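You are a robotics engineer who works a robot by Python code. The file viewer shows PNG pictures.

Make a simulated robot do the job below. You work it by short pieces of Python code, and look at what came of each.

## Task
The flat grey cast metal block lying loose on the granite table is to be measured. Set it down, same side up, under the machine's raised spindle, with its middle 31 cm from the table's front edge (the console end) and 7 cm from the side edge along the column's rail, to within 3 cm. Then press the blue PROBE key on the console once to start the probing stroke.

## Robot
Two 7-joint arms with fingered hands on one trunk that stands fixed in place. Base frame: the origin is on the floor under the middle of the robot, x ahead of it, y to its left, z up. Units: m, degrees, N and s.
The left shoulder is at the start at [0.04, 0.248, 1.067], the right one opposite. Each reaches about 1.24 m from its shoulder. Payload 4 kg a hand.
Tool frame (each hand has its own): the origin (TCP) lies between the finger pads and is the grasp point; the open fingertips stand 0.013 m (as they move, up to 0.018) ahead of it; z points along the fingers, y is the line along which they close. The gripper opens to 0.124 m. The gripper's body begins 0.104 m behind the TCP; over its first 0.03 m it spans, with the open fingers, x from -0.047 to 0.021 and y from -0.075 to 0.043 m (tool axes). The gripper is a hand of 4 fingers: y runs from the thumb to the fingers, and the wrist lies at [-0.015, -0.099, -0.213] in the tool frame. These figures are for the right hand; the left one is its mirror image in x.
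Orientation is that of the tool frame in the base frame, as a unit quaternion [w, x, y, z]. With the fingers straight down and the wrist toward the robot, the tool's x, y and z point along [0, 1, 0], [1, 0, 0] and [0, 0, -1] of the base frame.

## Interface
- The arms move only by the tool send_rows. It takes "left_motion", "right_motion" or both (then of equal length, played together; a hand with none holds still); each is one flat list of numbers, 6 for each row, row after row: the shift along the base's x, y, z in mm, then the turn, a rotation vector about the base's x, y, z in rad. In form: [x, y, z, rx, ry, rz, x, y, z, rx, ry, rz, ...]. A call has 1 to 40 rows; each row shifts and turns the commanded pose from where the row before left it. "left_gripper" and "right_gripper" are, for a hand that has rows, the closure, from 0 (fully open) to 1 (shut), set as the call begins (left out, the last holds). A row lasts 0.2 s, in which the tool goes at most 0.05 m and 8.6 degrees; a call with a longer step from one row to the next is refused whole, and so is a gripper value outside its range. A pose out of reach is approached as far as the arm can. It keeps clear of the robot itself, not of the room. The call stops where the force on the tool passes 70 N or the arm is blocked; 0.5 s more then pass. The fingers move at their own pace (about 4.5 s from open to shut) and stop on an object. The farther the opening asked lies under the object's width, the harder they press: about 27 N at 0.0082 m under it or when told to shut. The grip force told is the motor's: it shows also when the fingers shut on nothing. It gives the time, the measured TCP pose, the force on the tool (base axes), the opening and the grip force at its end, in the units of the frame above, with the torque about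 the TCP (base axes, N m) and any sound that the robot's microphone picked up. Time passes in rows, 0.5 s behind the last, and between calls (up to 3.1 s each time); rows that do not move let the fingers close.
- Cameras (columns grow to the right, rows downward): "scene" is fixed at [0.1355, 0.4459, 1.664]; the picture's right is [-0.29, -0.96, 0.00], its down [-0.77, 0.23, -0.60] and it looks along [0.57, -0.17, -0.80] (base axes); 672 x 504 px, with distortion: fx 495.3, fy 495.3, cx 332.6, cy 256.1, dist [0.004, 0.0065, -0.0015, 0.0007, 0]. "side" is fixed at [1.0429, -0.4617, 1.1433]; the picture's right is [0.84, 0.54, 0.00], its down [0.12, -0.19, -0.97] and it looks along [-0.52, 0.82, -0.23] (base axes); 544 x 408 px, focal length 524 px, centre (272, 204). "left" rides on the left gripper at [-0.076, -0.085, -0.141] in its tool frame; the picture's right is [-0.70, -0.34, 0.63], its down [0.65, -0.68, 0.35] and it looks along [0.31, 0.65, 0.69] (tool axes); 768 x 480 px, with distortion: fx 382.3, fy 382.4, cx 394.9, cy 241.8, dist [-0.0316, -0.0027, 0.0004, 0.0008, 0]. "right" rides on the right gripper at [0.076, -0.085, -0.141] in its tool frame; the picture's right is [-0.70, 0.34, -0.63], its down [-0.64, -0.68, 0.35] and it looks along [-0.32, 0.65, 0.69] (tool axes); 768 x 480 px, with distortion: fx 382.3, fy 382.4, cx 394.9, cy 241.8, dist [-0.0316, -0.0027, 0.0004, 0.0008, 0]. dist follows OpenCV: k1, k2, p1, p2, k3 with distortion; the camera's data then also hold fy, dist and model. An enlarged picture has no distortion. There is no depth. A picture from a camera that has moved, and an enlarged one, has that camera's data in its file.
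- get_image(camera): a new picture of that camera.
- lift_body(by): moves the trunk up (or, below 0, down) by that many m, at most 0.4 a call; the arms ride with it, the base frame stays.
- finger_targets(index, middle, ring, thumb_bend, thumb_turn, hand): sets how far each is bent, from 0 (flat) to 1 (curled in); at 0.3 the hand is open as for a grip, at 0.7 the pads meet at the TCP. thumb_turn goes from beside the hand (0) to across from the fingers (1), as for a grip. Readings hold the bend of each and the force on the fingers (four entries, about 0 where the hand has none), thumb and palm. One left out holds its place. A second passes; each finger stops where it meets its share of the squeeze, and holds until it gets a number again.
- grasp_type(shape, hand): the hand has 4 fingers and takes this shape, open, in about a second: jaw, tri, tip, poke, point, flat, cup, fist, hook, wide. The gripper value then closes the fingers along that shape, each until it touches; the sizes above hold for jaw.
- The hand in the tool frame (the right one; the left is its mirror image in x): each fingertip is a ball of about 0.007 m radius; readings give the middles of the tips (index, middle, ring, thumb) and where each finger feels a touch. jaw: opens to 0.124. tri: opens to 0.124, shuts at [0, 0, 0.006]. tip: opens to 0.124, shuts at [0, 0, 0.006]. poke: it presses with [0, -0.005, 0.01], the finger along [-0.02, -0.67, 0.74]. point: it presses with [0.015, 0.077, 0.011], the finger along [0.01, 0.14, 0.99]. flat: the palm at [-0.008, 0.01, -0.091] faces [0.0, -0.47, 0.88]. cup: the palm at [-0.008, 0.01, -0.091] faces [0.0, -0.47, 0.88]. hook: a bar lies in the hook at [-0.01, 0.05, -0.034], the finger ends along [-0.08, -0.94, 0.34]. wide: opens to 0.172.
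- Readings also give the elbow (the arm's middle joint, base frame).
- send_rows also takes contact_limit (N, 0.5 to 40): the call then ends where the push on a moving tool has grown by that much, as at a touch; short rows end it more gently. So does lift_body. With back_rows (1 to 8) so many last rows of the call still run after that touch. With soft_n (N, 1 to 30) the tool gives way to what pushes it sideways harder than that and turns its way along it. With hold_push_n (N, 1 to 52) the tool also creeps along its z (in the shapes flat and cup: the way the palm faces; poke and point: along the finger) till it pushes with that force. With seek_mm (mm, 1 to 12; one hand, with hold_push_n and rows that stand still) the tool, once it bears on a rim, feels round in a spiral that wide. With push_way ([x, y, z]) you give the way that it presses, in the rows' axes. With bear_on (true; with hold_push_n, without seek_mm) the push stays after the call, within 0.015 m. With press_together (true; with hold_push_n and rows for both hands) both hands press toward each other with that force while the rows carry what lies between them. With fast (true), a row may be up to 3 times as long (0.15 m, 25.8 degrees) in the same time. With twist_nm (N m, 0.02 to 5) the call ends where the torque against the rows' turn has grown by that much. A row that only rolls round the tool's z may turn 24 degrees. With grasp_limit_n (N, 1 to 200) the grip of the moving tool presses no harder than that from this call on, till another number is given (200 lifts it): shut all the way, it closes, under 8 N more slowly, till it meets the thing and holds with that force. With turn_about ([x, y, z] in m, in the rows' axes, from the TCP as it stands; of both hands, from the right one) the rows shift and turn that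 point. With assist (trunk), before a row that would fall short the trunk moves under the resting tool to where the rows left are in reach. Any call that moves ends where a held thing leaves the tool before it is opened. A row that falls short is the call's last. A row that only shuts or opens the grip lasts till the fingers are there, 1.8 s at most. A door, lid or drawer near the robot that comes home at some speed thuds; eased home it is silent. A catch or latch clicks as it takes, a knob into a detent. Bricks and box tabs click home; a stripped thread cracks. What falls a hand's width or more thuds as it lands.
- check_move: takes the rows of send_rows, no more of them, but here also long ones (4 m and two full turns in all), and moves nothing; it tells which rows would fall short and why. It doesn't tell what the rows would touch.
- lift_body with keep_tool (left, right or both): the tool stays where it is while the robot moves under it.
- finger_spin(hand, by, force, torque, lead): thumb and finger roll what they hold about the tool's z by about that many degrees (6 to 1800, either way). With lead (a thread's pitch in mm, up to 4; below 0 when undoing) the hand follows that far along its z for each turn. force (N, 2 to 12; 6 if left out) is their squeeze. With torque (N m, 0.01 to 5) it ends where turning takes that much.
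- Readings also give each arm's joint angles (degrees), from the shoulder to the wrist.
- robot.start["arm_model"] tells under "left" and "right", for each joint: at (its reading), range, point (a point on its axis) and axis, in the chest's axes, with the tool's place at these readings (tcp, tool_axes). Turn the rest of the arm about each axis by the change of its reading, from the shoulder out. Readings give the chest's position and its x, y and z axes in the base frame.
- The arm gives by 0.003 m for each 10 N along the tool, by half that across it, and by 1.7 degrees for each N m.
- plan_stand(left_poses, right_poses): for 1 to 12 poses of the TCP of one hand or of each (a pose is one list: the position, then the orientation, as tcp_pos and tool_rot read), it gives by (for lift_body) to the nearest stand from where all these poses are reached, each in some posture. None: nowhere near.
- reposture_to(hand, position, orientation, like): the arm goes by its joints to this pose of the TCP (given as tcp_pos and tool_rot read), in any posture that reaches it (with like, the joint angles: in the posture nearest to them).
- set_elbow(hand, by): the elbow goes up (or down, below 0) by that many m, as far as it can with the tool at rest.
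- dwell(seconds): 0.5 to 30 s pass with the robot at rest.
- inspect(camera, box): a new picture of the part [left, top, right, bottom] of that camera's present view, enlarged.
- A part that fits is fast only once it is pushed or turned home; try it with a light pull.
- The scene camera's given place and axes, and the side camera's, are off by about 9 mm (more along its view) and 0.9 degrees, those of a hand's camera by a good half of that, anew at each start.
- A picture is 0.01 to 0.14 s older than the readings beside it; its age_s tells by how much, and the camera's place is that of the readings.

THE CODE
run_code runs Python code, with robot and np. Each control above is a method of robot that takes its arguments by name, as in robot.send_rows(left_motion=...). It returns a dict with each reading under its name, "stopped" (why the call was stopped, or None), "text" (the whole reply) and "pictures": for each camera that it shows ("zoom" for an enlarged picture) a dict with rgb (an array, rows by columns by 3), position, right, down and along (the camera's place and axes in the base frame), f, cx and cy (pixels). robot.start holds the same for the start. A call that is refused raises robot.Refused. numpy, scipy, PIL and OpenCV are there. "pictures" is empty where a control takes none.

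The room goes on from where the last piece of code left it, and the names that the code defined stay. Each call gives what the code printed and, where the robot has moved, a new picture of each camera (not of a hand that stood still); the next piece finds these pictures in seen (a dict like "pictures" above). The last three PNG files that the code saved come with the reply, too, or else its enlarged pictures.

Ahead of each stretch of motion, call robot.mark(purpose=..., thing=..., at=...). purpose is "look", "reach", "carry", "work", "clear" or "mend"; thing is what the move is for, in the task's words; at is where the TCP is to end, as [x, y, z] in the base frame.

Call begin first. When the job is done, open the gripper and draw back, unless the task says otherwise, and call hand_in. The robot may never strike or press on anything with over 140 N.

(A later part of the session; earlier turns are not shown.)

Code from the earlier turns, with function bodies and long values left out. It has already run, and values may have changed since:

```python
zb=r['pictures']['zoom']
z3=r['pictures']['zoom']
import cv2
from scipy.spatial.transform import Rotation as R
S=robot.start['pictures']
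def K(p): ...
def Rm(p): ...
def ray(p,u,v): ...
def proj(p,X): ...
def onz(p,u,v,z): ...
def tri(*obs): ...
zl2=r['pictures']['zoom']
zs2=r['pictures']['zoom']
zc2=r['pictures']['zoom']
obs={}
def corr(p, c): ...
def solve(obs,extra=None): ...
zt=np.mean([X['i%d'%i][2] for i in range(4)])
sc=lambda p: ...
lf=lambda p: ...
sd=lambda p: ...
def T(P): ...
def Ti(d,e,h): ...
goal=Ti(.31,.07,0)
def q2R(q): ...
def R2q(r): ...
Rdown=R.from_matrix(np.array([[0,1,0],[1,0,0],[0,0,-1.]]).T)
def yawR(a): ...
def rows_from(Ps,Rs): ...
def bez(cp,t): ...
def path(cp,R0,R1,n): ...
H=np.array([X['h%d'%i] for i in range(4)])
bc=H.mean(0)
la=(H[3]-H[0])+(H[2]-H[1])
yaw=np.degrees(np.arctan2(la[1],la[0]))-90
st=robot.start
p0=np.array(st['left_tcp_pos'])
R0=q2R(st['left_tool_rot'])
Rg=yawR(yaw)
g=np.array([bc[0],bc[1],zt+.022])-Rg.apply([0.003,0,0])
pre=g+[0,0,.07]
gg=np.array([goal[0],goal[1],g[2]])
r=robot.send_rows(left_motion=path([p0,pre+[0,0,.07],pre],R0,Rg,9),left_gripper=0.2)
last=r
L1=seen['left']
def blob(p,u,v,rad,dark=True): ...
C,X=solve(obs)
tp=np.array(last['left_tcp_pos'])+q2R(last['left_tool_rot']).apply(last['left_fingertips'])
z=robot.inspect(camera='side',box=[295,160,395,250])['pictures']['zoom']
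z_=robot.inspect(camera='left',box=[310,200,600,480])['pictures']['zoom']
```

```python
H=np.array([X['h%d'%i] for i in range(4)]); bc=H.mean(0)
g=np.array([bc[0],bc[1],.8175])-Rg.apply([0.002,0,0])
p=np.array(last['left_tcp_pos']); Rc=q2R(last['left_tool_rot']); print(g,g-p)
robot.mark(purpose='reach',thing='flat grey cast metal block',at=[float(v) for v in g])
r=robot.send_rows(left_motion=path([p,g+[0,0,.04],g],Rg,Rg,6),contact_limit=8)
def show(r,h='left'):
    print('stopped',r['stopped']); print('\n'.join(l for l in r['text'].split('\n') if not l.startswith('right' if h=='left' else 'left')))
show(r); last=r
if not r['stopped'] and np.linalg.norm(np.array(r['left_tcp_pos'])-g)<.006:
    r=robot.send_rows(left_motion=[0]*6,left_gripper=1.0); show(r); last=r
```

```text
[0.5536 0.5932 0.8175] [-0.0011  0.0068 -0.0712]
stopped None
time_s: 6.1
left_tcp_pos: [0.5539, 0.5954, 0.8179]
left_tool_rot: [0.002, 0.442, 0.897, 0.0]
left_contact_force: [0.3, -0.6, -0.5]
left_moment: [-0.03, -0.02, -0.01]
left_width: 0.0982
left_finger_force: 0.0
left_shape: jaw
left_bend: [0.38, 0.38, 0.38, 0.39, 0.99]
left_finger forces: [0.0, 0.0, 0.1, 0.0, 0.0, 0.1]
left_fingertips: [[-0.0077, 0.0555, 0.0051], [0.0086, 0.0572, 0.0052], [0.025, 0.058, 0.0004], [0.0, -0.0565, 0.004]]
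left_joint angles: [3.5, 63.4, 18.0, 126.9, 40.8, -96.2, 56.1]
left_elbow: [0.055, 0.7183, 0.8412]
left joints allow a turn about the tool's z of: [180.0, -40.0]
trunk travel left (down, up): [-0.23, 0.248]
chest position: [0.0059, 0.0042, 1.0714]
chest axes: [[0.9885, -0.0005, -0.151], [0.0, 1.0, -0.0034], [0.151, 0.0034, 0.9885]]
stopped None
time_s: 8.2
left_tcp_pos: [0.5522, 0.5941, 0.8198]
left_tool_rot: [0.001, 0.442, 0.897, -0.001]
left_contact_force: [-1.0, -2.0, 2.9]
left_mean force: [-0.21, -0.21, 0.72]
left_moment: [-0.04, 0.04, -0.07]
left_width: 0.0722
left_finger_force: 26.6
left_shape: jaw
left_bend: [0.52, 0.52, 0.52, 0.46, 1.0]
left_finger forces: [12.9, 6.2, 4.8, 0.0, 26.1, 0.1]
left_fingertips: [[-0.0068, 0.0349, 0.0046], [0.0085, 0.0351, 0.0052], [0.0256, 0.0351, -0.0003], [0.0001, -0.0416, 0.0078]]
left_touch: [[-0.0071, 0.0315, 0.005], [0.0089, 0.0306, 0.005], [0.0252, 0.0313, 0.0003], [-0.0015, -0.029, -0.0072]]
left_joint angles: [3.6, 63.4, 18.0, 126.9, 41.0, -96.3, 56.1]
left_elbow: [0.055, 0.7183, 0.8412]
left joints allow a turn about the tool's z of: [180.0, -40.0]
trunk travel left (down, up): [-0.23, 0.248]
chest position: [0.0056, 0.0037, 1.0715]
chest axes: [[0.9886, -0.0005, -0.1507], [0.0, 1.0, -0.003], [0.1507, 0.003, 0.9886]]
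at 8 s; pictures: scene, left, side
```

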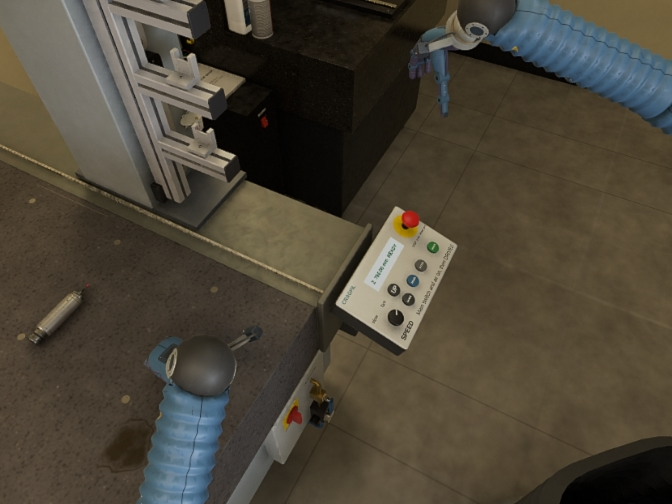

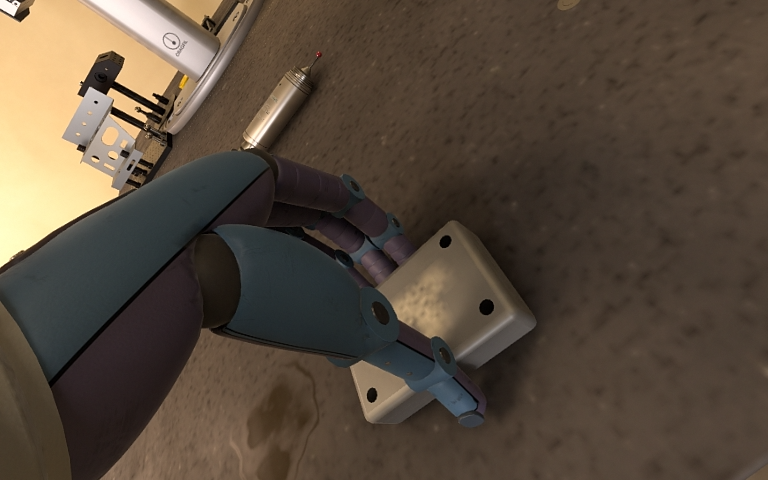

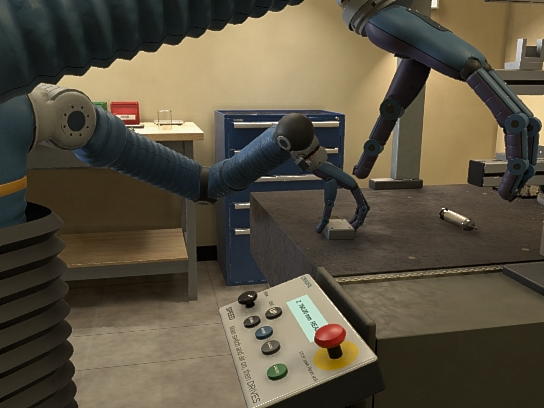

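```python
L2=seen['left']
z=robot.inspect(camera='side',box=[300,190,385,254])['pictures']['zoom']
z_=robot.inspect(camera='left',box=[320,200,580,450])['pictures']['zoom']
print(proj(lf(L2),H))
for uv in [(445,242),(486,307),(372,395)]: print(blob(L2,*uv,11))
```

```text
[[443.0816 239.82  ]
 [483.2709 305.7757]
 [368.7268 393.3876]
 [347.1018 323.5381]]
(np.float64(444.9732142857143), np.float64(241.05357142857142))
(np.float64(486.2197802197802), np.float64(306.7197802197802))
(np.float64(371.4957983193277), np.float64(394.56302521008405))
at 8 s; pictures: 023_zoom.png, 024_zoom.png
```

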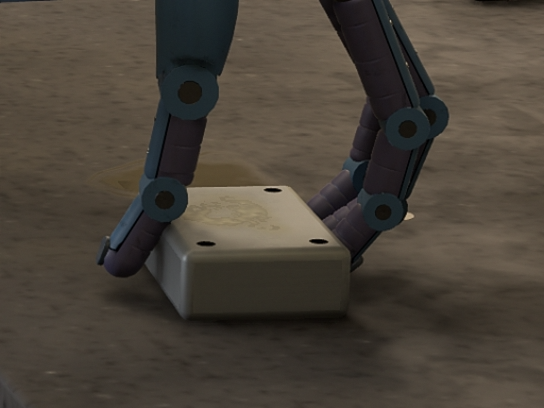

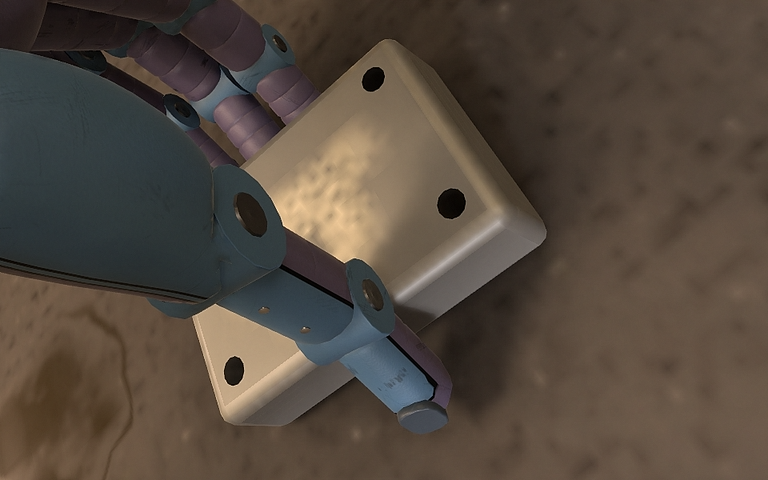

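```python
AM=robot.start['arm_model']
def fk(h,q,rd):
    m=AM[h]; Rr=np.eye(3); t=np.zeros(3); pts=[];axs=[]
    for i in range(7):
        pt=Rr@np.array(m['point'][i])+t; ax=Rr@np.array(m['axis'][i]); ax/=np.linalg.norm(ax); pts.append(pt);axs.append(ax)
        Q=R.from_rotvec(ax*np.radians(q[i]-m['at'][i])).as_matrix(); Rr=Q@Rr; t=Q@(t-pt)+pt
    A=np.array(rd['chest axes']).T; c=np.array(rd['chest position'])
    return A@(Rr@np.array(m['tcp'])+t)+c, R.from_matrix(A@Rr@np.array(m['tool_axes']).T), np.array(pts)@A.T+c, np.array(axs)@A.T
def sim(h,q,rd,rows,W=np.ones(7)):
    q=np.array(q,float); P,Rr,_,_=fk(h,q,rd); out=[]
    for row in np.array(rows).reshape(-1,6):
        for k in range(5):
            P=P+row[:3]/5000; Rr=R.from_rotvec(row[3:]/5)*Rr
            for it in range(2):
                p_,r_,pts,axs=fk(h,q,rd); J=np.r_[np.cross(axs,p_-pts).T,axs.T]
                q+=np.degrees(W*(np.linalg.pinv(J*W)@np.r_[P-p_,(Rr*r_.inv()).as_rotvec()]))
        out.append((q.copy(),fk(h,q,rd)[2]))
    return out
o=sim('left',st['left_joint angles'],st,path([p0,pre+[0,0,.07],pre],R0,Rg,9)); print(o[-1][0],o[-1][1][3])
o=sim('left',[11.3, 67.9, 16.6, 127.3, 47.0, -101.3, 57.7],st,path([p,g],Rg,Rg,9)); print(o[-1][0],o[-1][1][3])
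o=sim('left',last['left_joint angles'],last,path([g,[.815,.611,g[2]]],Rg,Rg,9))
for q,pts in o: print(q.round(0),pts[3],T(pts[3]))
print(proj(sd(S['side']),last['left_elbow']))
zt=0.797
for p_,u,v in [(sc(zc2),0,76),(sc(zc2),398,262),(lf(zl2),768,17),(lf(zl2),400,124),(lf(zl2),100,214),(lf(L1),597,0),(lf(L1),767,41),(sc(zc2),243,500),(sc(zb),672,256),(sc(zb),515,500),(sd(z3),146,262),(sd(zs2),0,139),(lf(L1),767,432),(lf(L1),704,479)]: P=onz(p_,u,v,zt); print(P,T(P))
```

```text
[  11.2763   68.7538   16.1527  126.9902   47.6773 -100.9907   58.2181] [0.0829 0.7372 0.8903]
[  3.7643  63.2307  17.8388 126.9979  40.5489 -96.3101  56.158 ] [0.0554 0.7182 0.841 ]
[  7.  64.  15. 125.  41. -96.  57.] [0.0684 0.7204 0.8504] [-0.1401  0.6781  0.0537]
[ 12.  65.   9. 122.  41. -95.  57.] [0.0904 0.7222 0.8583] [-0.1234  0.6638  0.0616]
[ 20.  65.   1. 118.  40. -94.  56.] [0.1206 0.7181 0.8587] [-0.1048  0.6396  0.0619]
[ 28.  62.  -5. 113.  38. -94.  54.] [0.1562 0.7071 0.851 ] [-0.0875  0.6066  0.0543]
[ 35.  59. -10. 108.  36. -94.  52.] [0.1928 0.6922 0.8428] [-0.0722  0.5702  0.0461]
[ 41.  56. -14. 103.  34. -94.  49.] [0.227  0.6763 0.8379] [-0.0592  0.5348  0.0412]
[ 45.  54. -16.  98.  32. -93.  47.] [0.2562 0.6615 0.8364] [-0.049   0.5037  0.0397]
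[ 48.  52. -18.  94.  31. -92.  46.] [0.2783 0.6496 0.8371] [-0.0418  0.4797  0.0404]
[ 50.  51. -19.  92.  30. -92.  45.] [0.291  0.6424 0.8382] [-0.0379  0.4655  0.0415]
[[203.6735 184.1741]]
[0.8248 0.5205 0.797 ] [0.2533 0.0019 0.0003]
[0.6455 0.3414 0.797 ] [-0.      0.0021  0.0003]
[0.6757 0.375  0.797 ] [0.045  0.0045 0.0003]
[0.8134 0.5109 0.797 ] [0.2385 0.0032 0.0003]
[1.0499 0.7499 0.797 ] [0.5748 0.005  0.0003]
[0.8279 0.5251 0.797 ] [0.2588 0.003  0.0003]
[0.7371 0.4361 0.797 ] [0.1317 0.0042 0.0003]
[0.5407 0.4472 0.797 ] [0.0006 0.1509 0.0003]
[0.5256 0.462  0.797 ] [0.0004 0.1721 0.0003]
[0.4518 0.5356 0.797 ] [0.0003 0.2763 0.0003]
[0.1242 0.8675 0.797 ] [0.0034 0.7427 0.0003]
[0.5388 0.445  0.797 ] [-0.0023  0.1507  0.0003]
[0.5294 0.4606 0.797 ] [0.0021 0.1685 0.0003]
[0.5056 0.4841 0.797 ] [0.0019 0.2018 0.0003]
at 8 s; pictures: none, as the robot has not moved
```

```python
def raise_elbow(h,q,rd,by):
    q=np.array(q,float); P,Rr,pts,_=fk(h,q,rd); z0=pts[3,2]
    for s in np.linspace(0,1,30):
        for it in range(3):
            p_,r_,pts,axs=fk(h,q,rd); J=np.r_[np.cross(axs,p_-pts).T,axs.T]
            je=np.cross(axs,pts[3]-pts)[:,2]; je[3:]=0
            q+=np.degrees(np.linalg.solve(np.r_[J,[je]],np.r_[P-p_,(Rr*r_.inv()).as_rotvec(),z0+by*s-pts[3,2]]))
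    return q
goal=Ti(.311,.0735,0); print(goal)
for by in [.10,.13]:
    q=raise_elbow('left',last['left_joint angles'],last,by); print(by,q)
    for q,pts in sim('left',q,last,path([g,[.815,.611,g[2]]],Rg,Rg,3)+rows_from([[.815,.611,g[2]],[.815,.611,.87],[.55,.68,1.0]],[Rg]*3)): print(q.round(0),T(pts[3]))
```

```text
[0.8149 0.6119 0.7967]
0.1 [ -8.3733  75.1339  21.8991 126.9012  46.8393 -87.0391  65.6896]
[-10. 113.   0. 118.  59. -55.  90.] [-0.0861  0.6323  0.4525]
[-30. 123.  15. 103.  67. -47.  87.] [-0.0432  0.5229  0.4779]
[-38. 129.  20.  92.  74. -44.  83.] [-0.024   0.4535  0.4769]
[-34. 129.  20.  92.  79. -46.  78.] [-0.0355  0.4663  0.496 ]
[ 37. 111. -24. 117.  77. -67.  63.] [-0.1852  0.748   0.4402]
0.13 [-14.6366  78.3725  25.9101 126.9021  48.2198 -84.2404  68.2587]
[-17.  99.  16. 118.  55. -67.  81.] [-0.0817  0.6739  0.3427]
[-34. 117.  24. 103.  64. -54.  84.] [-0.0359  0.5512  0.4334]
[-42. 124.  27.  92.  71. -49.  80.] [-0.0162  0.4782  0.4441]
[-38. 124.  28.  92.  75. -52.  76.] [-0.0257  0.4895  0.4614]
[  16.   72.   26.  117.   54. -105.   46.] [-0.1051  0.6796  0.1287]
at 8 s; pictures: none, as the robot has not moved
```

```python
gz=np.array([.815,.611,g[2]])
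for by in [0,.02,.03,.04,.05,.06]:
    q=raise_elbow('left',last['left_joint angles'],last,by); print(by,q)
    for q,pts in sim('left',q,last,rows_from([g,g+[0,0,.025]],[Rg]*2)+path([g+[0,0,.025],gz+[0,0,.025]],Rg,Rg,3)+rows_from([gz+[0,0,.025],gz,gz+[0,0,.06],[.55,.68,1.0]],[Rg]*4)): print('  ',q.round(0),T(pts[3]))
```

```text
0 [  3.6  63.4  18.  126.9  41.  -96.3  56.1]
   [  6.  65.  18. 127.  43. -98.  56.] [-0.1408  0.6829  0.0597]
   [ 23.  67.   0. 118.  43. -95.  57.] [-0.0957  0.6412  0.0822]
   [ 44.  58. -15. 103.  36. -95.  50.] [-0.0506  0.5356  0.059 ]
   [ 53.  52. -21.  92.  32. -93.  45.] [-0.03    0.4661  0.0582]
   [ 51.  52. -21.  92.  31. -91.  46.] [-0.0355  0.4711  0.0489]
   [ 56.  52. -21.  92.  33. -96.  44.] [-0.0223  0.4581  0.0719]
   [  14.   73.   27.  117.   56. -103.   47.] [-0.1066  0.6869  0.1414]
0.02 [  1.7191  65.8668  18.1683 126.9001  42.3512 -94.4497  58.1876]
   [  4.  67.  19. 127.  45. -96.  58.] [-0.1388  0.6933  0.0799]
   [ 23.  70.  -2. 118.  44. -93.  59.] [-0.0928  0.6522  0.1064]
   [ 44.  59. -17. 103.  37. -94.  51.] [-0.0484  0.5422  0.0692]
   [ 53.  53. -22.  92.  33. -92.  46.] [-0.0279  0.4715  0.0655]
   [ 51.  53. -23.  92.  32. -90.  47.] [-0.0332  0.4764  0.0564]
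   [ 56.  53. -23.  92.  34. -95.  45.] [-0.0205  0.4636  0.0788]
   [   9.   76.   30.  117.   58. -101.   48.] [-0.1116  0.7001  0.1615]
0.03 [  0.7204  67.0752  18.3331 126.9002  42.9878 -93.525   59.1933]
   [  3.  69.  19. 127.  45. -95.  59.] [-0.1379  0.698   0.0899]
   [ 23.  71.  -3. 118.  45. -92.  61.] [-0.0915  0.6573  0.1192]
   [ 45.  60. -18. 103.  38. -94.  52.] [-0.0474  0.5451  0.0741]
   [ 54.  53. -23.  92.  34. -92.  47.] [-0.027  0.474  0.069]
   [ 52.  53. -23.  92.  33. -90.  48.] [-0.0322  0.4788  0.06  ]
   [ 57.  53. -23.  92.  34. -95.  46.] [-0.0198  0.4661  0.0821]
   [   6.   77.   32.  117.   59. -100.   49.] [-0.1145  0.7066  0.1719]
0.04 [ -0.3275  68.2682  18.5603 126.9003  43.6003 -92.6002  60.1764]
   [  1.  70.  19. 127.  46. -94.  60.] [-0.137   0.7023  0.0999]
   [ 23.  73.  -5. 118.  46. -90.  62.] [-0.0902  0.6621  0.1325]
   [ 45.  61. -19. 103.  38. -93.  52.] [-0.0465  0.5478  0.0787]
   [ 54.  54. -24.  92.  34. -92.  47.] [-0.0261  0.4763  0.0723]
   [ 52.  54. -24.  92.  33. -90.  48.] [-0.0312  0.4811  0.0634]
   [ 57.  54. -24.  92.  35. -94.  46.] [-0.019   0.4685  0.0853]
   [  2.  78.  35. 117.  60. -98.  50.] [-0.1181  0.7131  0.1814]
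0.05 [ -1.4346  69.4466  18.8586 126.9004  44.1902 -91.6752  61.1386]
   [  0.  71.  20. 127.  47. -93.  61.] [-0.1362  0.7063  0.1097]
   [ 24.  75.  -7. 118.  47. -89.  63.] [-0.089   0.6665  0.1461]
   [ 46.  61. -20. 103.  39. -93.  53.] [-0.0456  0.5503  0.0831]
   [ 54.  54. -25.  92.  34. -91.  48.] [-0.0253  0.4784  0.0755]
   [ 52.  54. -25.  92.  34. -90.  49.] [-0.0303  0.4832  0.0667]
   [ 57.  54. -25.  92.  35. -94.  47.] [-0.0183  0.4707  0.0883]
   [ -4.  78.  39. 118.  61. -98.  51.] [-0.1239  0.7201  0.185 ]
0.06 [ -2.6124  70.611   19.2386 126.9005  44.7587 -90.7497  62.0815]
   [ -1.  72.  20. 127.  47. -92.  62.] [-0.1355  0.71    0.1195]
   [ 25.  76.  -8. 118.  48. -88.  64.] [-0.0879  0.6703  0.1595]
   [ 46.  62. -21. 103.  39. -92.  53.] [-0.0449  0.5525  0.0872]
   [ 55.  55. -26.  92.  35. -91.  48.] [-0.0245  0.4804  0.0785]
   [ 53.  55. -26.  92.  34. -89.  49.] [-0.0294  0.4851  0.0697]
   [ 58.  54. -25.  92.  36. -94.  47.] [-0.0177  0.4727  0.0912]
   [  -9.   75.   46.  122.   62. -104.   53.] [-0.1404  0.7295  0.1588]
at 8 s; pictures: none, as the robot has not moved
```

```python
robot.mark(purpose='carry',thing='flat grey cast metal block',at=[.815,.611,.819])
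r=robot.send_rows(left_motion=path([g,g+[0,0,.022]],Rg,Rg,4)); show(r); last=r
z=robot.inspect(camera='side',box=[300,185,385,249])['pictures']['zoom']
```

```text
stopped None
time_s: 9.7
left_tcp_pos: [0.5543, 0.5942, 0.8405]
left_tool_rot: [0.001, 0.442, 0.897, -0.001]
left_contact_force: [0.3, 0.1, 1.2]
left_moment: [-0.05, -0.01, 0.0]
left_width: 0.0157
left_finger_force: 26.5
left_shape: jaw
left_bend: [0.7, 0.69, 0.6, 0.8, 1.0]
left_finger forces: [0.0, 0.0, 0.0, 0.0, 0.1, 0.0]
left_fingertips: [[-0.0068, 0.0095, 0.0008], [0.0089, 0.0136, 0.0009], [0.0244, 0.0249, -0.0013], [0.0001, 0.0015, 0.0075]]
left_joint angles: [5.9, 64.7, 17.8, 126.8, 42.9, -97.9, 56.3]
left_elbow: [0.0654, 0.7237, 0.8542]
left joints allow a turn about the tool's z of: [180.0, -40.0]
trunk travel left (down, up): [-0.23, 0.248]
chest position: [0.0061, 0.0041, 1.0711]
chest axes: [[0.9885, -0.0005, -0.1514], [0.0, 1.0, -0.0033], [0.1515, 0.0033, 0.9885]]
at 10 s; pictures: scene, left, side, 026_zoom.png
```

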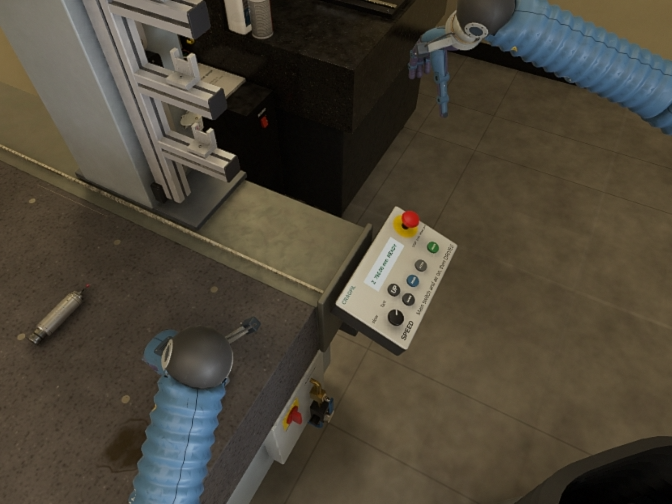

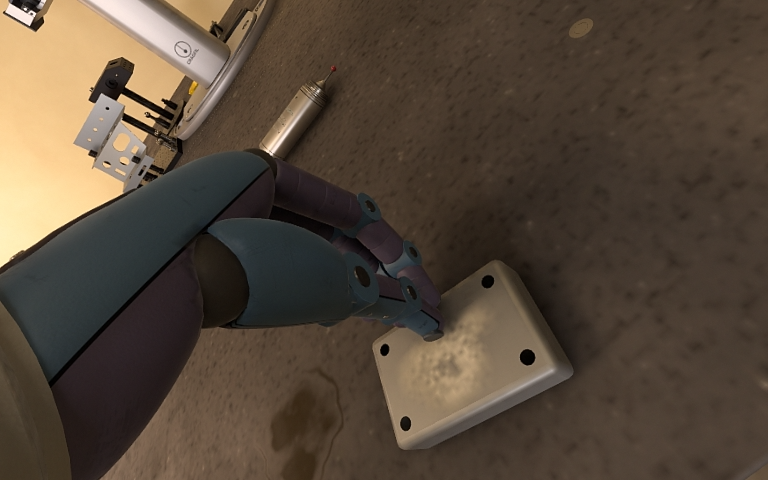

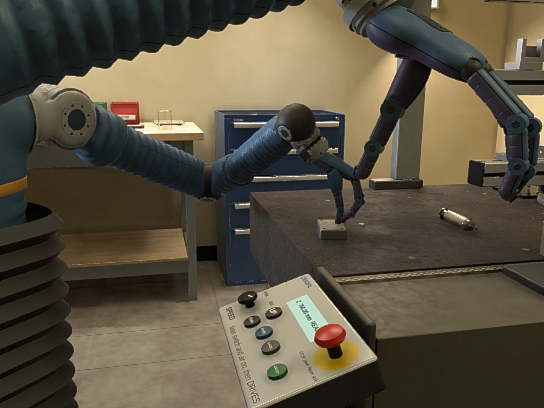

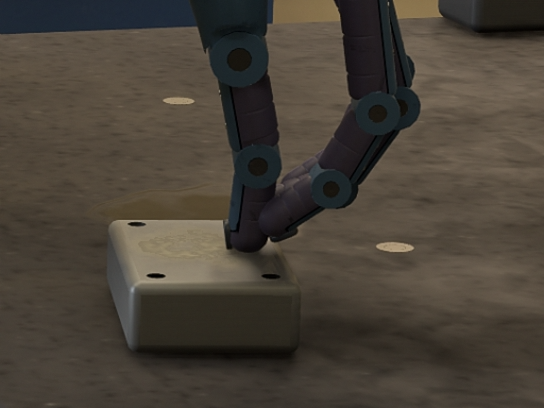

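```python
L3=seen['left']
H2=np.array([onz(lf(L3),*blob(L3,*uv,11),.823) for uv in [(488,281),(527,357),(405,423),(384,349)]])
bc2=H2.mean(0); la=(H2[3]-H2[0])+(H2[2]-H2[1]); yaw2=np.degrees(np.arctan2(la[1],la[0]))-90
print(H2,bc2,yaw2,T(bc2),np.linalg.norm(H2-np.roll(H2,1,0),axis=1))
```

```text
[[0.578  0.566  0.823 ]
 [0.5443 0.5444 0.823 ]
 [0.5064 0.6034 0.823 ]
 [0.5401 0.625  0.823 ]] [0.5422 0.5847 0.823 ] 32.71212733719497 [0.0989 0.2471 0.0263] [0.0701 0.04   0.0701 0.0401]
at 10 s; pictures: none, as the robot has not moved
```

```python
Rg2=yawR(yaw2)
g2=np.array([bc2[0],bc2[1],.8165])-Rg2.apply([0.003,0.025,0])
robot.mark(purpose='mend',thing='flat grey cast metal block',at=[float(v) for v in g2])
p=g+[0,0,.022]; pre2=g2+[0,0,.042]
r=robot.send_rows(left_motion=path([p,p+[0,0,.02],pre2],Rg,Rg2,4))
r=robot.finger_targets(index=.24,middle=.24,ring=.24,thumb_bend=.6,hand='left'); show(r)
r=robot.lift_body(by=.12,keep_tool='both'); print(r['stopped']);print(r['text']); last=r
z=robot.inspect(camera='side',box=[290,180,382,249])['pictures']['zoom']
```

```text
stopped None
time_s: 11.9
left_tcp_pos: [0.5544, 0.5956, 0.846]
left_tool_rot: [0.001, 0.445, 0.895, 0.0]
left_contact_force: [0.4, -0.2, 0.3]
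left_mean force: [0.19, 0.06, 0.02]
left_moment: [0.03, 0.03, -0.01]
left_width: 0.0653
left_finger_force: 0.1
left_shape: fingers
left_bend: [0.36, 0.37, 0.31, 0.6, 1.0]
left_finger forces: [0.0, 0.0, 0.0, 0.1, 0.0, 0.1]
left_fingertips: [[-0.0078, 0.0573, 0.0081], [0.0108, 0.0555, 0.0133], [0.0259, 0.0674, 0.0029], [0.0036, -0.0223, 0.0073]]
left_joint angles: [6.0, 64.9, 18.2, 126.9, 43.4, -98.0, 55.8]
left_elbow: [0.0662, 0.7255, 0.8549]
trunk travel left (down, up): [-0.231, 0.247]
chest position: [0.0059, 0.0042, 1.0715]
chest axes: [[0.9885, -0.0005, -0.151], [0.0, 1.0, -0.0034], [0.151, 0.0034, 0.9885]]
None
time_s: 14.4
left_tcp_pos: [0.5543, 0.5954, 0.8448]
left_tool_rot: [0.0, 0.445, 0.895, 0.0]
left_contact_force: [-0.2, -0.4, 0.4]
left_moment: [0.05, -0.02, -0.02]
left_width: 0.0715
left_finger_force: 0.1
left_shape: fingers
left_bend: [0.24, 0.24, 0.24, 0.41, 1.0]
left_finger forces: [0.1, 0.1, 0.0, 0.0, 0.1, 0.0]
left_fingertips: [[-0.0092, 0.0806, 0.0003], [0.0106, 0.0808, 0.0051], [0.0254, 0.0816, -0.0013], [0.0017, -0.0052, 0.0103]]
left_joint angles: [-3.8, 58.4, 10.7, 122.3, 32.5, -88.4, 55.4]
left_elbow: [0.0248, 0.6965, 0.9242]
right_tcp_pos: [0.9103, 0.0265, 1.055]
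right_tool_rot: [-0.001, 0.707, 0.707, -0.002]
right_contact_force: [-0.2, -0.9, 0.5]
right_moment: [-0.02, -0.04, 0.0]
right_width: 0.1243
right_finger_force: 0.1
right_shape: jaw
right_bend: [0.3, 0.3, 0.3, 0.3, 0.98]
right_finger forces: [0.0, 0.1, 0.0, 0.0, 0.0, 0.0]
right_fingertips: [[0.008, 0.0691, 0.0054], [-0.0083, 0.0692, 0.0049], [-0.026, 0.07, -0.0006], [0.0003, -0.0683, 0.0013]]
right_joint angles: [90.7, 17.8, -78.0, 76.1, -125.4, 80.3, -122.6]
right_elbow: [0.5253, -0.3736, 1.183]
trunk travel left (down, up): [-0.351, 0.127]
chest position: [-0.0168, 0.0043, 1.1918]
chest axes: [[0.999, -0.0001, -0.0449], [0.0, 1.0, -0.0033], [0.0449, 0.0033, 0.999]]
at 14 s; pictures: scene, left, side, 031_zoom.png
```

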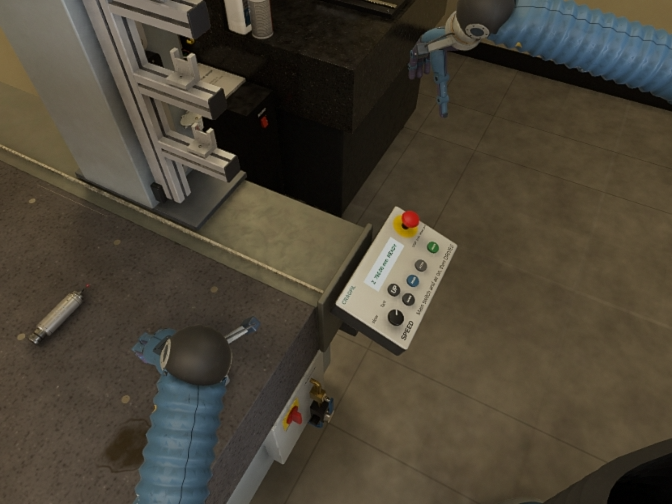

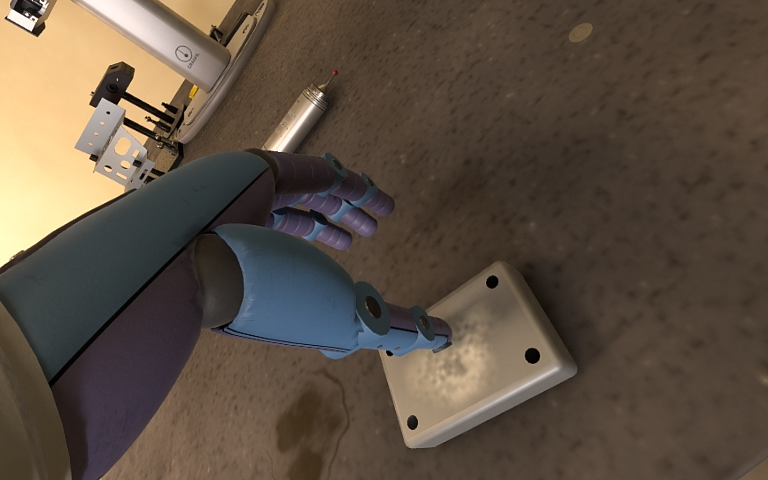

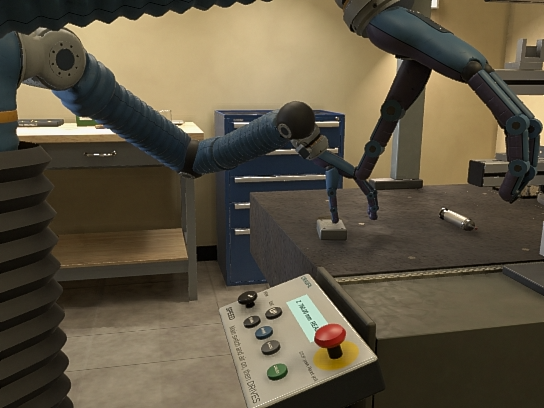

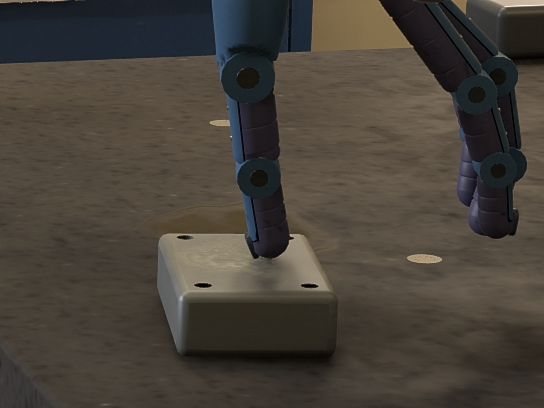

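```python
r=robot.get_image(camera='left'); print(r['text'])
L4=r['pictures']['left']
H3=np.array([onz(lf(L4),*blob(L4,*uv,11),.823) for uv in [(492,281),(532,355),(412,422)]]); print(H3-H2[:3])
print(robot.check_move(left_motion=[0]*6)['text'])
for q,pts in sim('left',last['left_joint angles'],last,rows_from([last['left_tcp_pos'],g2,[.79,.59,.82]],[Rg,Rg2,Rg2])): print('  ',q.round(0),T(pts[3]))
```

```text
taken
[[0.0004 0.0001 0.    ]
 [0.0005 0.0001 0.    ]
 [0.0006 0.0001 0.    ]]
every row is in reach
left fingertips at the last pose, as now bent (base frame): [[0.623, 0.635, 0.845], [0.613, 0.651, 0.841], [0.603, 0.664, 0.848], [0.55, 0.592, 0.836]]
   [-11.  57.  13. 126.  31. -85.  53.] [-0.2202  0.7114  0.1158]
   [ 34.  47. -17.  91.  27. -82.  43.] [-0.0901  0.4908  0.1067]
at 14 s; pictures: scene, side
```

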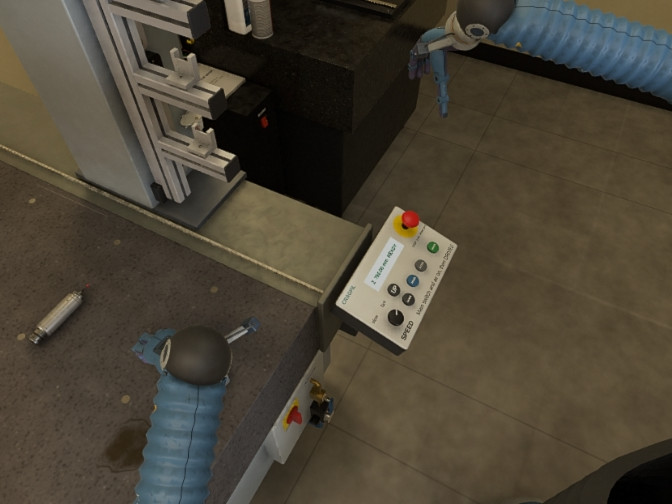

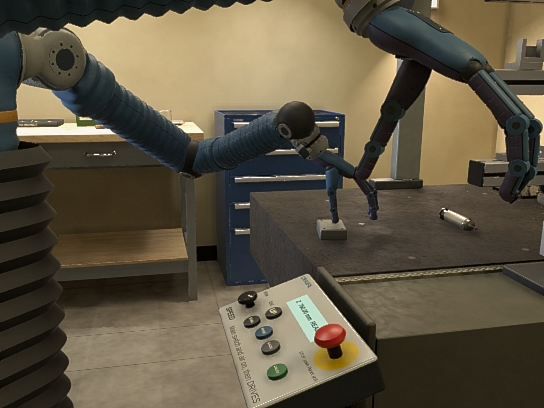

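```python
g2=np.array([bc2[0],bc2[1],.820])-Rg2.apply([0.003,0.037,0])
robot.mark(purpose='mend',thing='flat grey cast metal block',at=[float(v) for v in g2])
p=np.array(last['left_tcp_pos']); Rc=q2R(last['left_tool_rot']); pre2=g2+[0,0,.024]
r=robot.send_rows(left_motion=path([p,pre2+[0,0,.012],pre2],Rc,Rg2,5)); show(r); last=r
z=robot.inspect(camera='side',box=[290,180,382,249])['pictures']['zoom']
def tips_in_block(r,bc_,Rb):
    tp=np.array(r['left_tcp_pos'])+q2R(r['left_tool_rot']).apply(r['left_fingertips'])
    o=Rb.inv().apply(tp-bc_); o[:,2]=tp[:,2]; return o
print(pre2,tips_in_block(r,bc2,Rg2))
```

```text
stopped None
time_s: 16.0
left_tcp_pos: [0.5123, 0.5616, 0.8438]
left_tool_rot: [0.002, 0.482, 0.876, 0.0]
left_contact_force: [-0.1, -0.7, 0.2]
left_moment: [-0.01, 0.0, 0.02]
left_width: 0.0744
left_finger_force: 0.1
left_shape: fingers
left_bend: [0.24, 0.24, 0.24, 0.41, 1.0]
left_finger forces: [0.0, 0.0, 0.0, 0.0, 0.0, 0.0]
left_fingertips: [[-0.0092, 0.0806, 0.0003], [0.0106, 0.0808, 0.0051], [0.0254, 0.0816, -0.0013], [0.0005, -0.0077, 0.0085]]
left_joint angles: [-10.9, 57.1, 15.6, 129.1, 33.0, -88.0, 53.7]
left_elbow: [-0.0117, 0.6905, 0.9194]
left joints allow a turn about the tool's z of: [240.0, -100.0]
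trunk travel left (down, up): [-0.351, 0.127]
chest position: [-0.0172, 0.0042, 1.1918]
chest axes: [[0.999, -0.0001, -0.0445], [0.0, 1.0, -0.0032], [0.0445, 0.0032, 0.999]]
[0.5127 0.5622 0.844 ] [[-0.013   0.0429  0.8437]
 [ 0.0068  0.0432  0.8388]
 [ 0.0216  0.0441  0.8452]
 [-0.0028 -0.0453  0.8353]]
at 16 s; pictures: scene, left, side, 037_zoom.png
```

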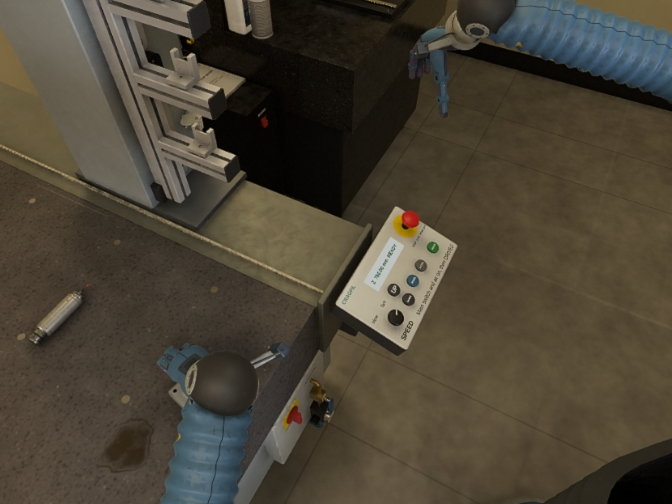

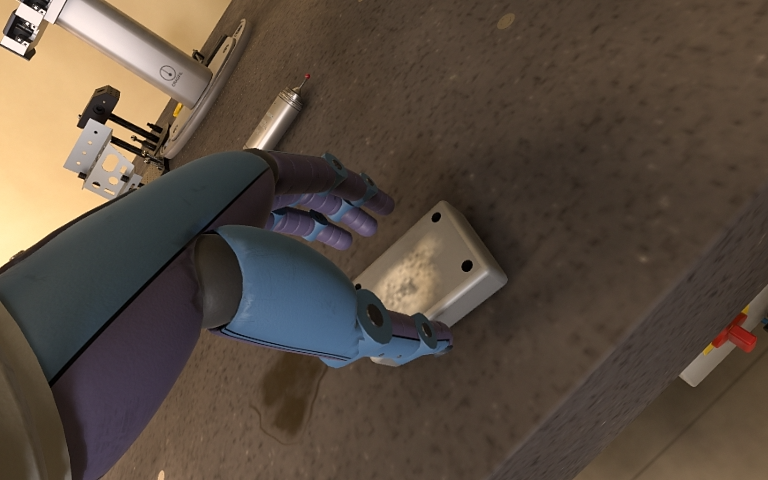

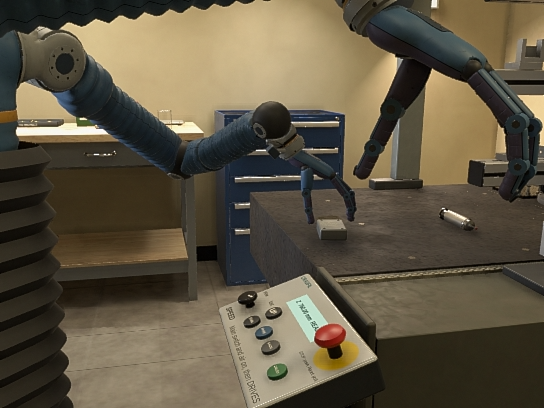

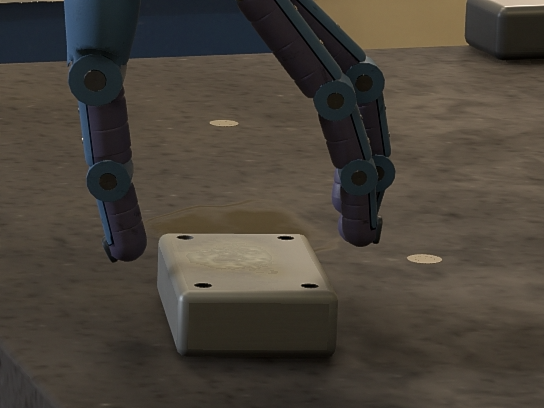

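```python
g2=np.array([bc2[0],bc2[1],.8195])-Rg2.apply([0.003,0.032,0])
robot.mark(purpose='reach',thing='flat grey cast metal block',at=[float(v) for v in g2])
r=robot.send_rows(left_motion=path([pre2,g2],Rg2,Rg2,4),contact_limit=5); show(r); last=r
print(tips_in_block(r,bc2,Rg2))
if r['left_tcp_pos'][2]<.823:
    r=robot.finger_targets(index=.7,middle=.7,ring=.7,thumb_bend=.8,hand='left'); show(r); last=r
    print(tips_in_block(r,bc2,Rg2))
z=robot.inspect(camera='side',box=[290,185,382,254])['pictures']['zoom']
```

```text
stopped None
time_s: 17.6
left_tcp_pos: [0.5168, 0.5624, 0.8206]
left_tool_rot: [0.002, 0.482, 0.876, 0.0]
left_contact_force: [-0.7, -0.1, 0.9]
left_moment: [0.0, 0.01, 0.01]
left_width: 0.0718
left_finger_force: 0.1
left_shape: fingers
left_bend: [0.24, 0.24, 0.24, 0.41, 1.0]
left_finger forces: [0.0, 0.0, 0.1, 0.0, 0.0, 0.0]
left_fingertips: [[-0.0092, 0.0806, 0.0003], [0.0106, 0.0808, 0.0051], [0.0254, 0.0816, -0.0013], [0.0001, -0.0059, 0.0108]]
left_joint angles: [-11.3, 56.0, 14.0, 127.6, 31.0, -85.8, 53.4]
left_elbow: [-0.0144, 0.6855, 0.9076]
left joints allow a turn about the tool's z of: [240.0, -40.0]
trunk travel left (down, up): [-0.351, 0.127]
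chest position: [-0.0172, 0.0041, 1.1918]
chest axes: [[0.999, -0.0001, -0.0445], [0.0, 1.0, -0.0031], [0.0445, 0.0031, 0.999]]
[[-0.0147  0.0471  0.8205]
 [ 0.005   0.0475  0.8156]
 [ 0.0199  0.0483  0.822 ]
 [-0.0049 -0.0393  0.8098]]
stopped None
time_s: 18.9
left_tcp_pos: [0.5168, 0.562, 0.8204]
left_tool_rot: [0.002, 0.481, 0.877, 0.001]
left_contact_force: [0.9, -0.9, 1.4]
left_mean force: [0.83, 0.24, 0.7]
left_moment: [-0.04, -0.01, 0.02]
left_width: 0.06
left_finger_force: 16.2
left_shape: fingers
left_bend: [0.43, 0.44, 0.43, 0.42, 1.0]
left_finger forces: [8.6, 3.4, 4.4, 0.0, 16.1, 0.0]
left_fingertips: [[-0.019, 0.0446, 0.0082], [0.0052, 0.0469, 0.0074], [0.0318, 0.0471, 0.0038], [0.0023, -0.0269, 0.0102]]
left_touch: [[-0.0188, 0.0399, 0.008], [0.0052, 0.0414, 0.008], [0.032, 0.0431, 0.0037], [0.001, -0.0197, -0.0049]]
left_joint angles: [-11.1, 56.0, 13.9, 127.5, 31.0, -85.9, 53.5]
left_elbow: [-0.0113, 0.6841, 0.9088]
trunk travel left (down, up): [-0.351, 0.127]
chest position: [-0.0171, 0.004, 1.1918]
chest axes: [[0.999, -0.0002, -0.0445], [0.0001, 1.0, -0.003], [0.0445, 0.003, 0.999]]
[[-0.0245  0.0109  0.8124]
 [-0.0004  0.0133  0.8132]
 [ 0.0263  0.0136  0.8167]
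 [-0.003  -0.0605  0.8101]]
at 19 s; pictures: scene, left, side, 041_zoom.png
```

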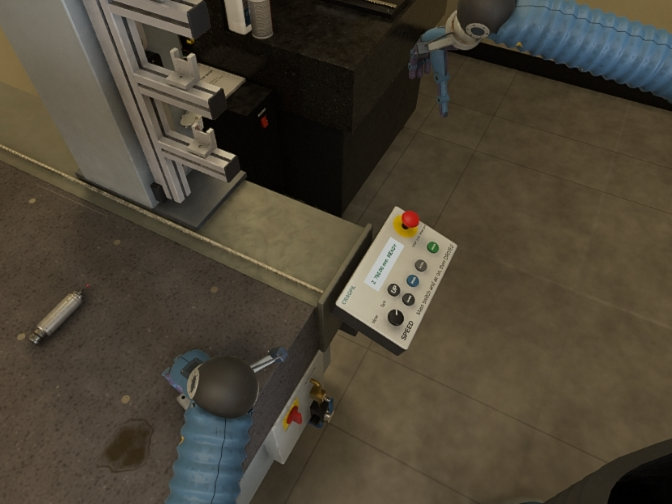

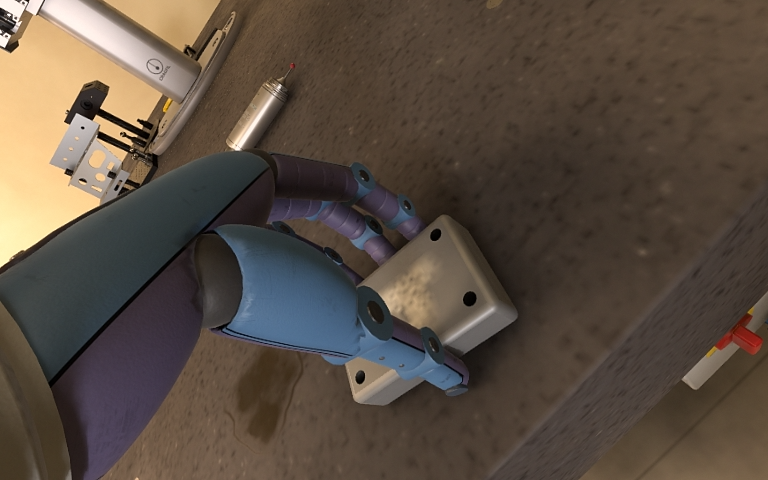

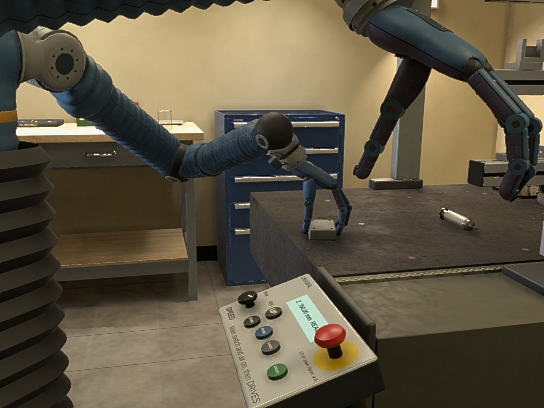

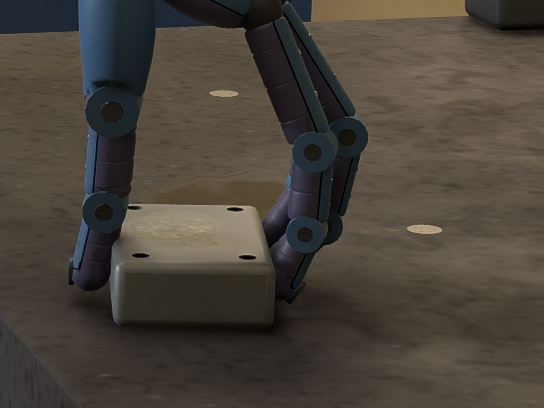

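```python
L5=seen['left']
H5=np.array([onz(lf(L5),*blob(L5,*uv,11),.823) for uv in [(435,235),(469,298),(360,376)]]); print(H5)
bc5=(H5[0]+H5[2])/2
off=q2R(last['left_tool_rot']).inv().apply(bc5-last['left_tcp_pos']); print(bc5,off)
gt=goal-Rg2.apply([off[0],off[1],0]); gt[2]=.8204
robot.mark(purpose='carry',thing='flat grey cast metal block',at=[float(v) for v in gt])
r=robot.send_rows(left_motion=path([g2,g2+[0,0,.018]],Rg2,Rg2,5)); show(r); last=r
z=robot.inspect(camera='side',box=[290,185,382,254])['pictures']['zoom']
```

```text
[[0.5598 0.5519 0.823 ]
 [0.5252 0.5317 0.823 ]
 [0.4901 0.5921 0.823 ]]
[0.5249 0.572  0.823 ] [ 0.0041  0.0123 -0.0026]
stopped None
time_s: 20.2
left_tcp_pos: [0.5167, 0.5632, 0.8397]
left_tool_rot: [0.002, 0.481, 0.877, -0.001]
left_contact_force: [0.2, -0.6, -3.1]
left_moment: [-0.06, 0.02, 0.0]
left_width: 0.0609
left_finger_force: 16.3
left_shape: fingers
left_bend: [0.43, 0.44, 0.43, 0.42, 1.0]
left_finger forces: [8.7, 3.3, 3.9, 0.0, 15.8, 0.1]
left_fingertips: [[-0.019, 0.0446, 0.0082], [0.0052, 0.0469, 0.0074], [0.0318, 0.0471, 0.0038], [0.003, -0.0281, 0.0094]]
left_touch: [[-0.0176, 0.0407, 0.0083], [0.0047, 0.0411, 0.0086], [0.0319, 0.042, 0.0042], [0.0002, -0.0196, -0.004]]
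left_joint angles: [-10.7, 57.1, 14.9, 128.2, 32.7, -87.1, 53.7]
left_elbow: [-0.0103, 0.6883, 0.918]
left joints allow a turn about the tool's z of: [240.0, -40.0]
trunk travel left (down, up): [-0.351, 0.127]
chest position: [-0.0156, 0.0047, 1.1934]
chest axes: [[0.999, -0.0001, -0.044], [0.0, 1.0, -0.0034], [0.044, 0.0034, 0.999]]
at 20 s; pictures: scene, left, side, 044_zoom.png
```

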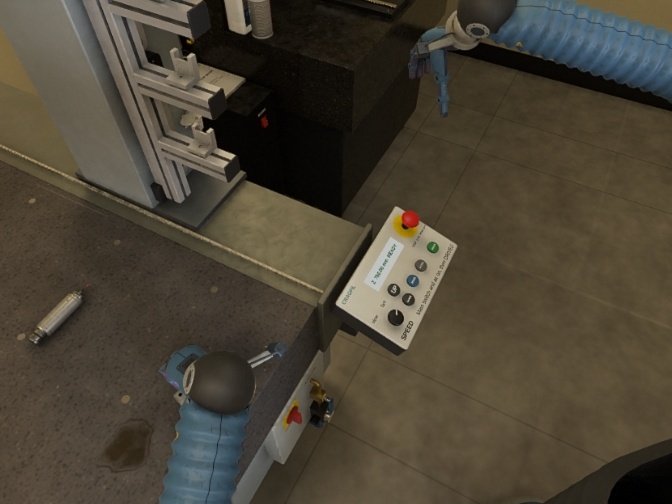

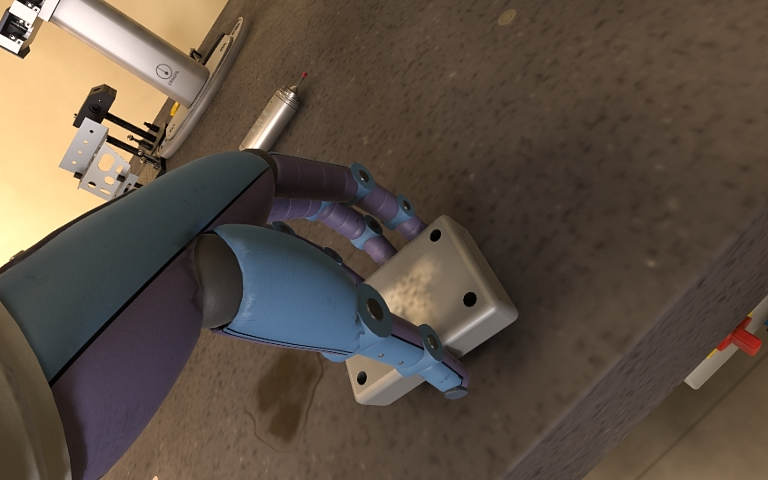

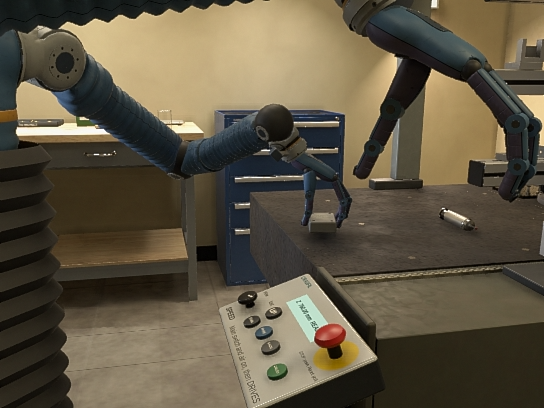

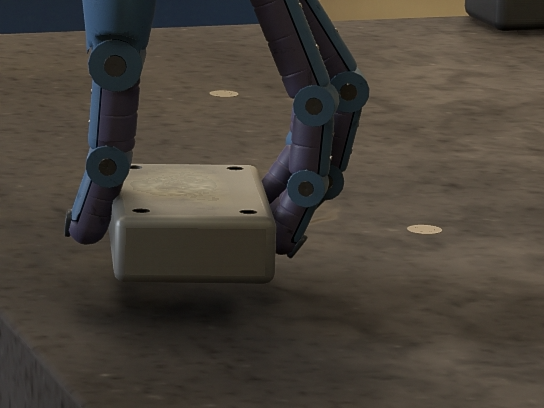

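```python
p=np.array(last['left_tcp_pos']); e=gt+[0,0,.006]
r=robot.send_rows(left_motion=path([p,(p+e)/2+[0,0,.008],e+[0,0,.022],e],Rg2,Rg2,15)); show(r); last=r
if not r['stopped'] and r['left_width']>.05 and np.linalg.norm(np.array(r['left_tcp_pos'])-e)<.008:
    p=np.array(r['left_tcp_pos']); d=(gt-[0,0,.001]-p)*1000/4
    r=robot.send_rows(left_motion=[float(v) for v in list(d)+[0,0,0]]*4,contact_limit=4); show(r); last=r
print(gt)
z=robot.inspect(camera='side',box=[405,205,505,280])['pictures']['zoom']
```

```text
stopped None
time_s: 23.7
left_tcp_pos: [0.806, 0.6027, 0.8237]
left_tool_rot: [0.002, 0.481, 0.877, -0.001]
left_contact_force: [-0.6, -0.2, -3.7]
left_moment: [-0.06, 0.01, 0.01]
left_width: 0.0609
left_finger_force: 16.2
left_shape: fingers
left_bend: [0.43, 0.44, 0.44, 0.42, 1.0]
left_finger forces: [8.8, 3.3, 4.0, 0.0, 15.7, 0.0]
left_fingertips: [[-0.019, 0.0446, 0.0082], [0.0052, 0.0469, 0.0074], [0.0318, 0.0471, 0.0038], [0.003, -0.0281, 0.0094]]
left_touch: [[-0.0177, 0.0406, 0.0085], [0.0048, 0.041, 0.0082], [0.0315, 0.0419, 0.0043], [0.0017, -0.0185, -0.0039]]
left_joint angles: [35.8, 46.0, -16.3, 88.0, 26.4, -81.4, 40.5]
left_elbow: [0.2528, 0.6149, 0.9021]
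left joints allow a turn about the tool's z of: [200.0, -60.0]
trunk travel left (down, up): [-0.351, 0.127]
chest position: [-0.0158, 0.0033, 1.1921]
chest axes: [[0.9989, -0.0002, -0.0464], [0.0001, 1.0, -0.0031], [0.0464, 0.0031, 0.9989]]
stopped None
time_s: 24.8
left_tcp_pos: [0.808, 0.6028, 0.821]
left_tool_rot: [0.0, 0.48, 0.877, -0.001]
left_contact_force: [-0.2, 1.6, -1.8]
left_moment: [-0.02, 0.05, -0.01]
left_width: 0.0609
left_finger_force: 16.0
left_shape: fingers
left_bend: [0.43, 0.44, 0.43, 0.42, 1.0]
left_finger forces: [8.7, 3.5, 4.6, 0.0, 16.1, 0.0]
left_fingertips: [[-0.0188, 0.0446, 0.0078], [0.0052, 0.0469, 0.0074], [0.0318, 0.0471, 0.0038], [0.003, -0.0281, 0.0094]]
left_touch: [[-0.0185, 0.0404, 0.0081], [0.0051, 0.041, 0.0081], [0.0311, 0.0432, 0.004], [0.0011, -0.02, -0.0036]]
left_joint angles: [35.8, 45.8, -16.5, 87.7, 26.2, -81.1, 40.5]
left_elbow: [0.251, 0.6159, 0.9068]
left joints allow a turn about the tool's z of: [200.0, -180.0]
trunk travel left (down, up): [-0.351, 0.127]
chest position: [-0.016, 0.0032, 1.1921]
chest axes: [[0.9989, -0.0001, -0.0462], [0.0, 1.0, -0.003], [0.0462, 0.003, 0.9989]]
[0.8068 0.6018 0.8204]
at 25 s; pictures: scene, left, side, 048_zoom.png
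```

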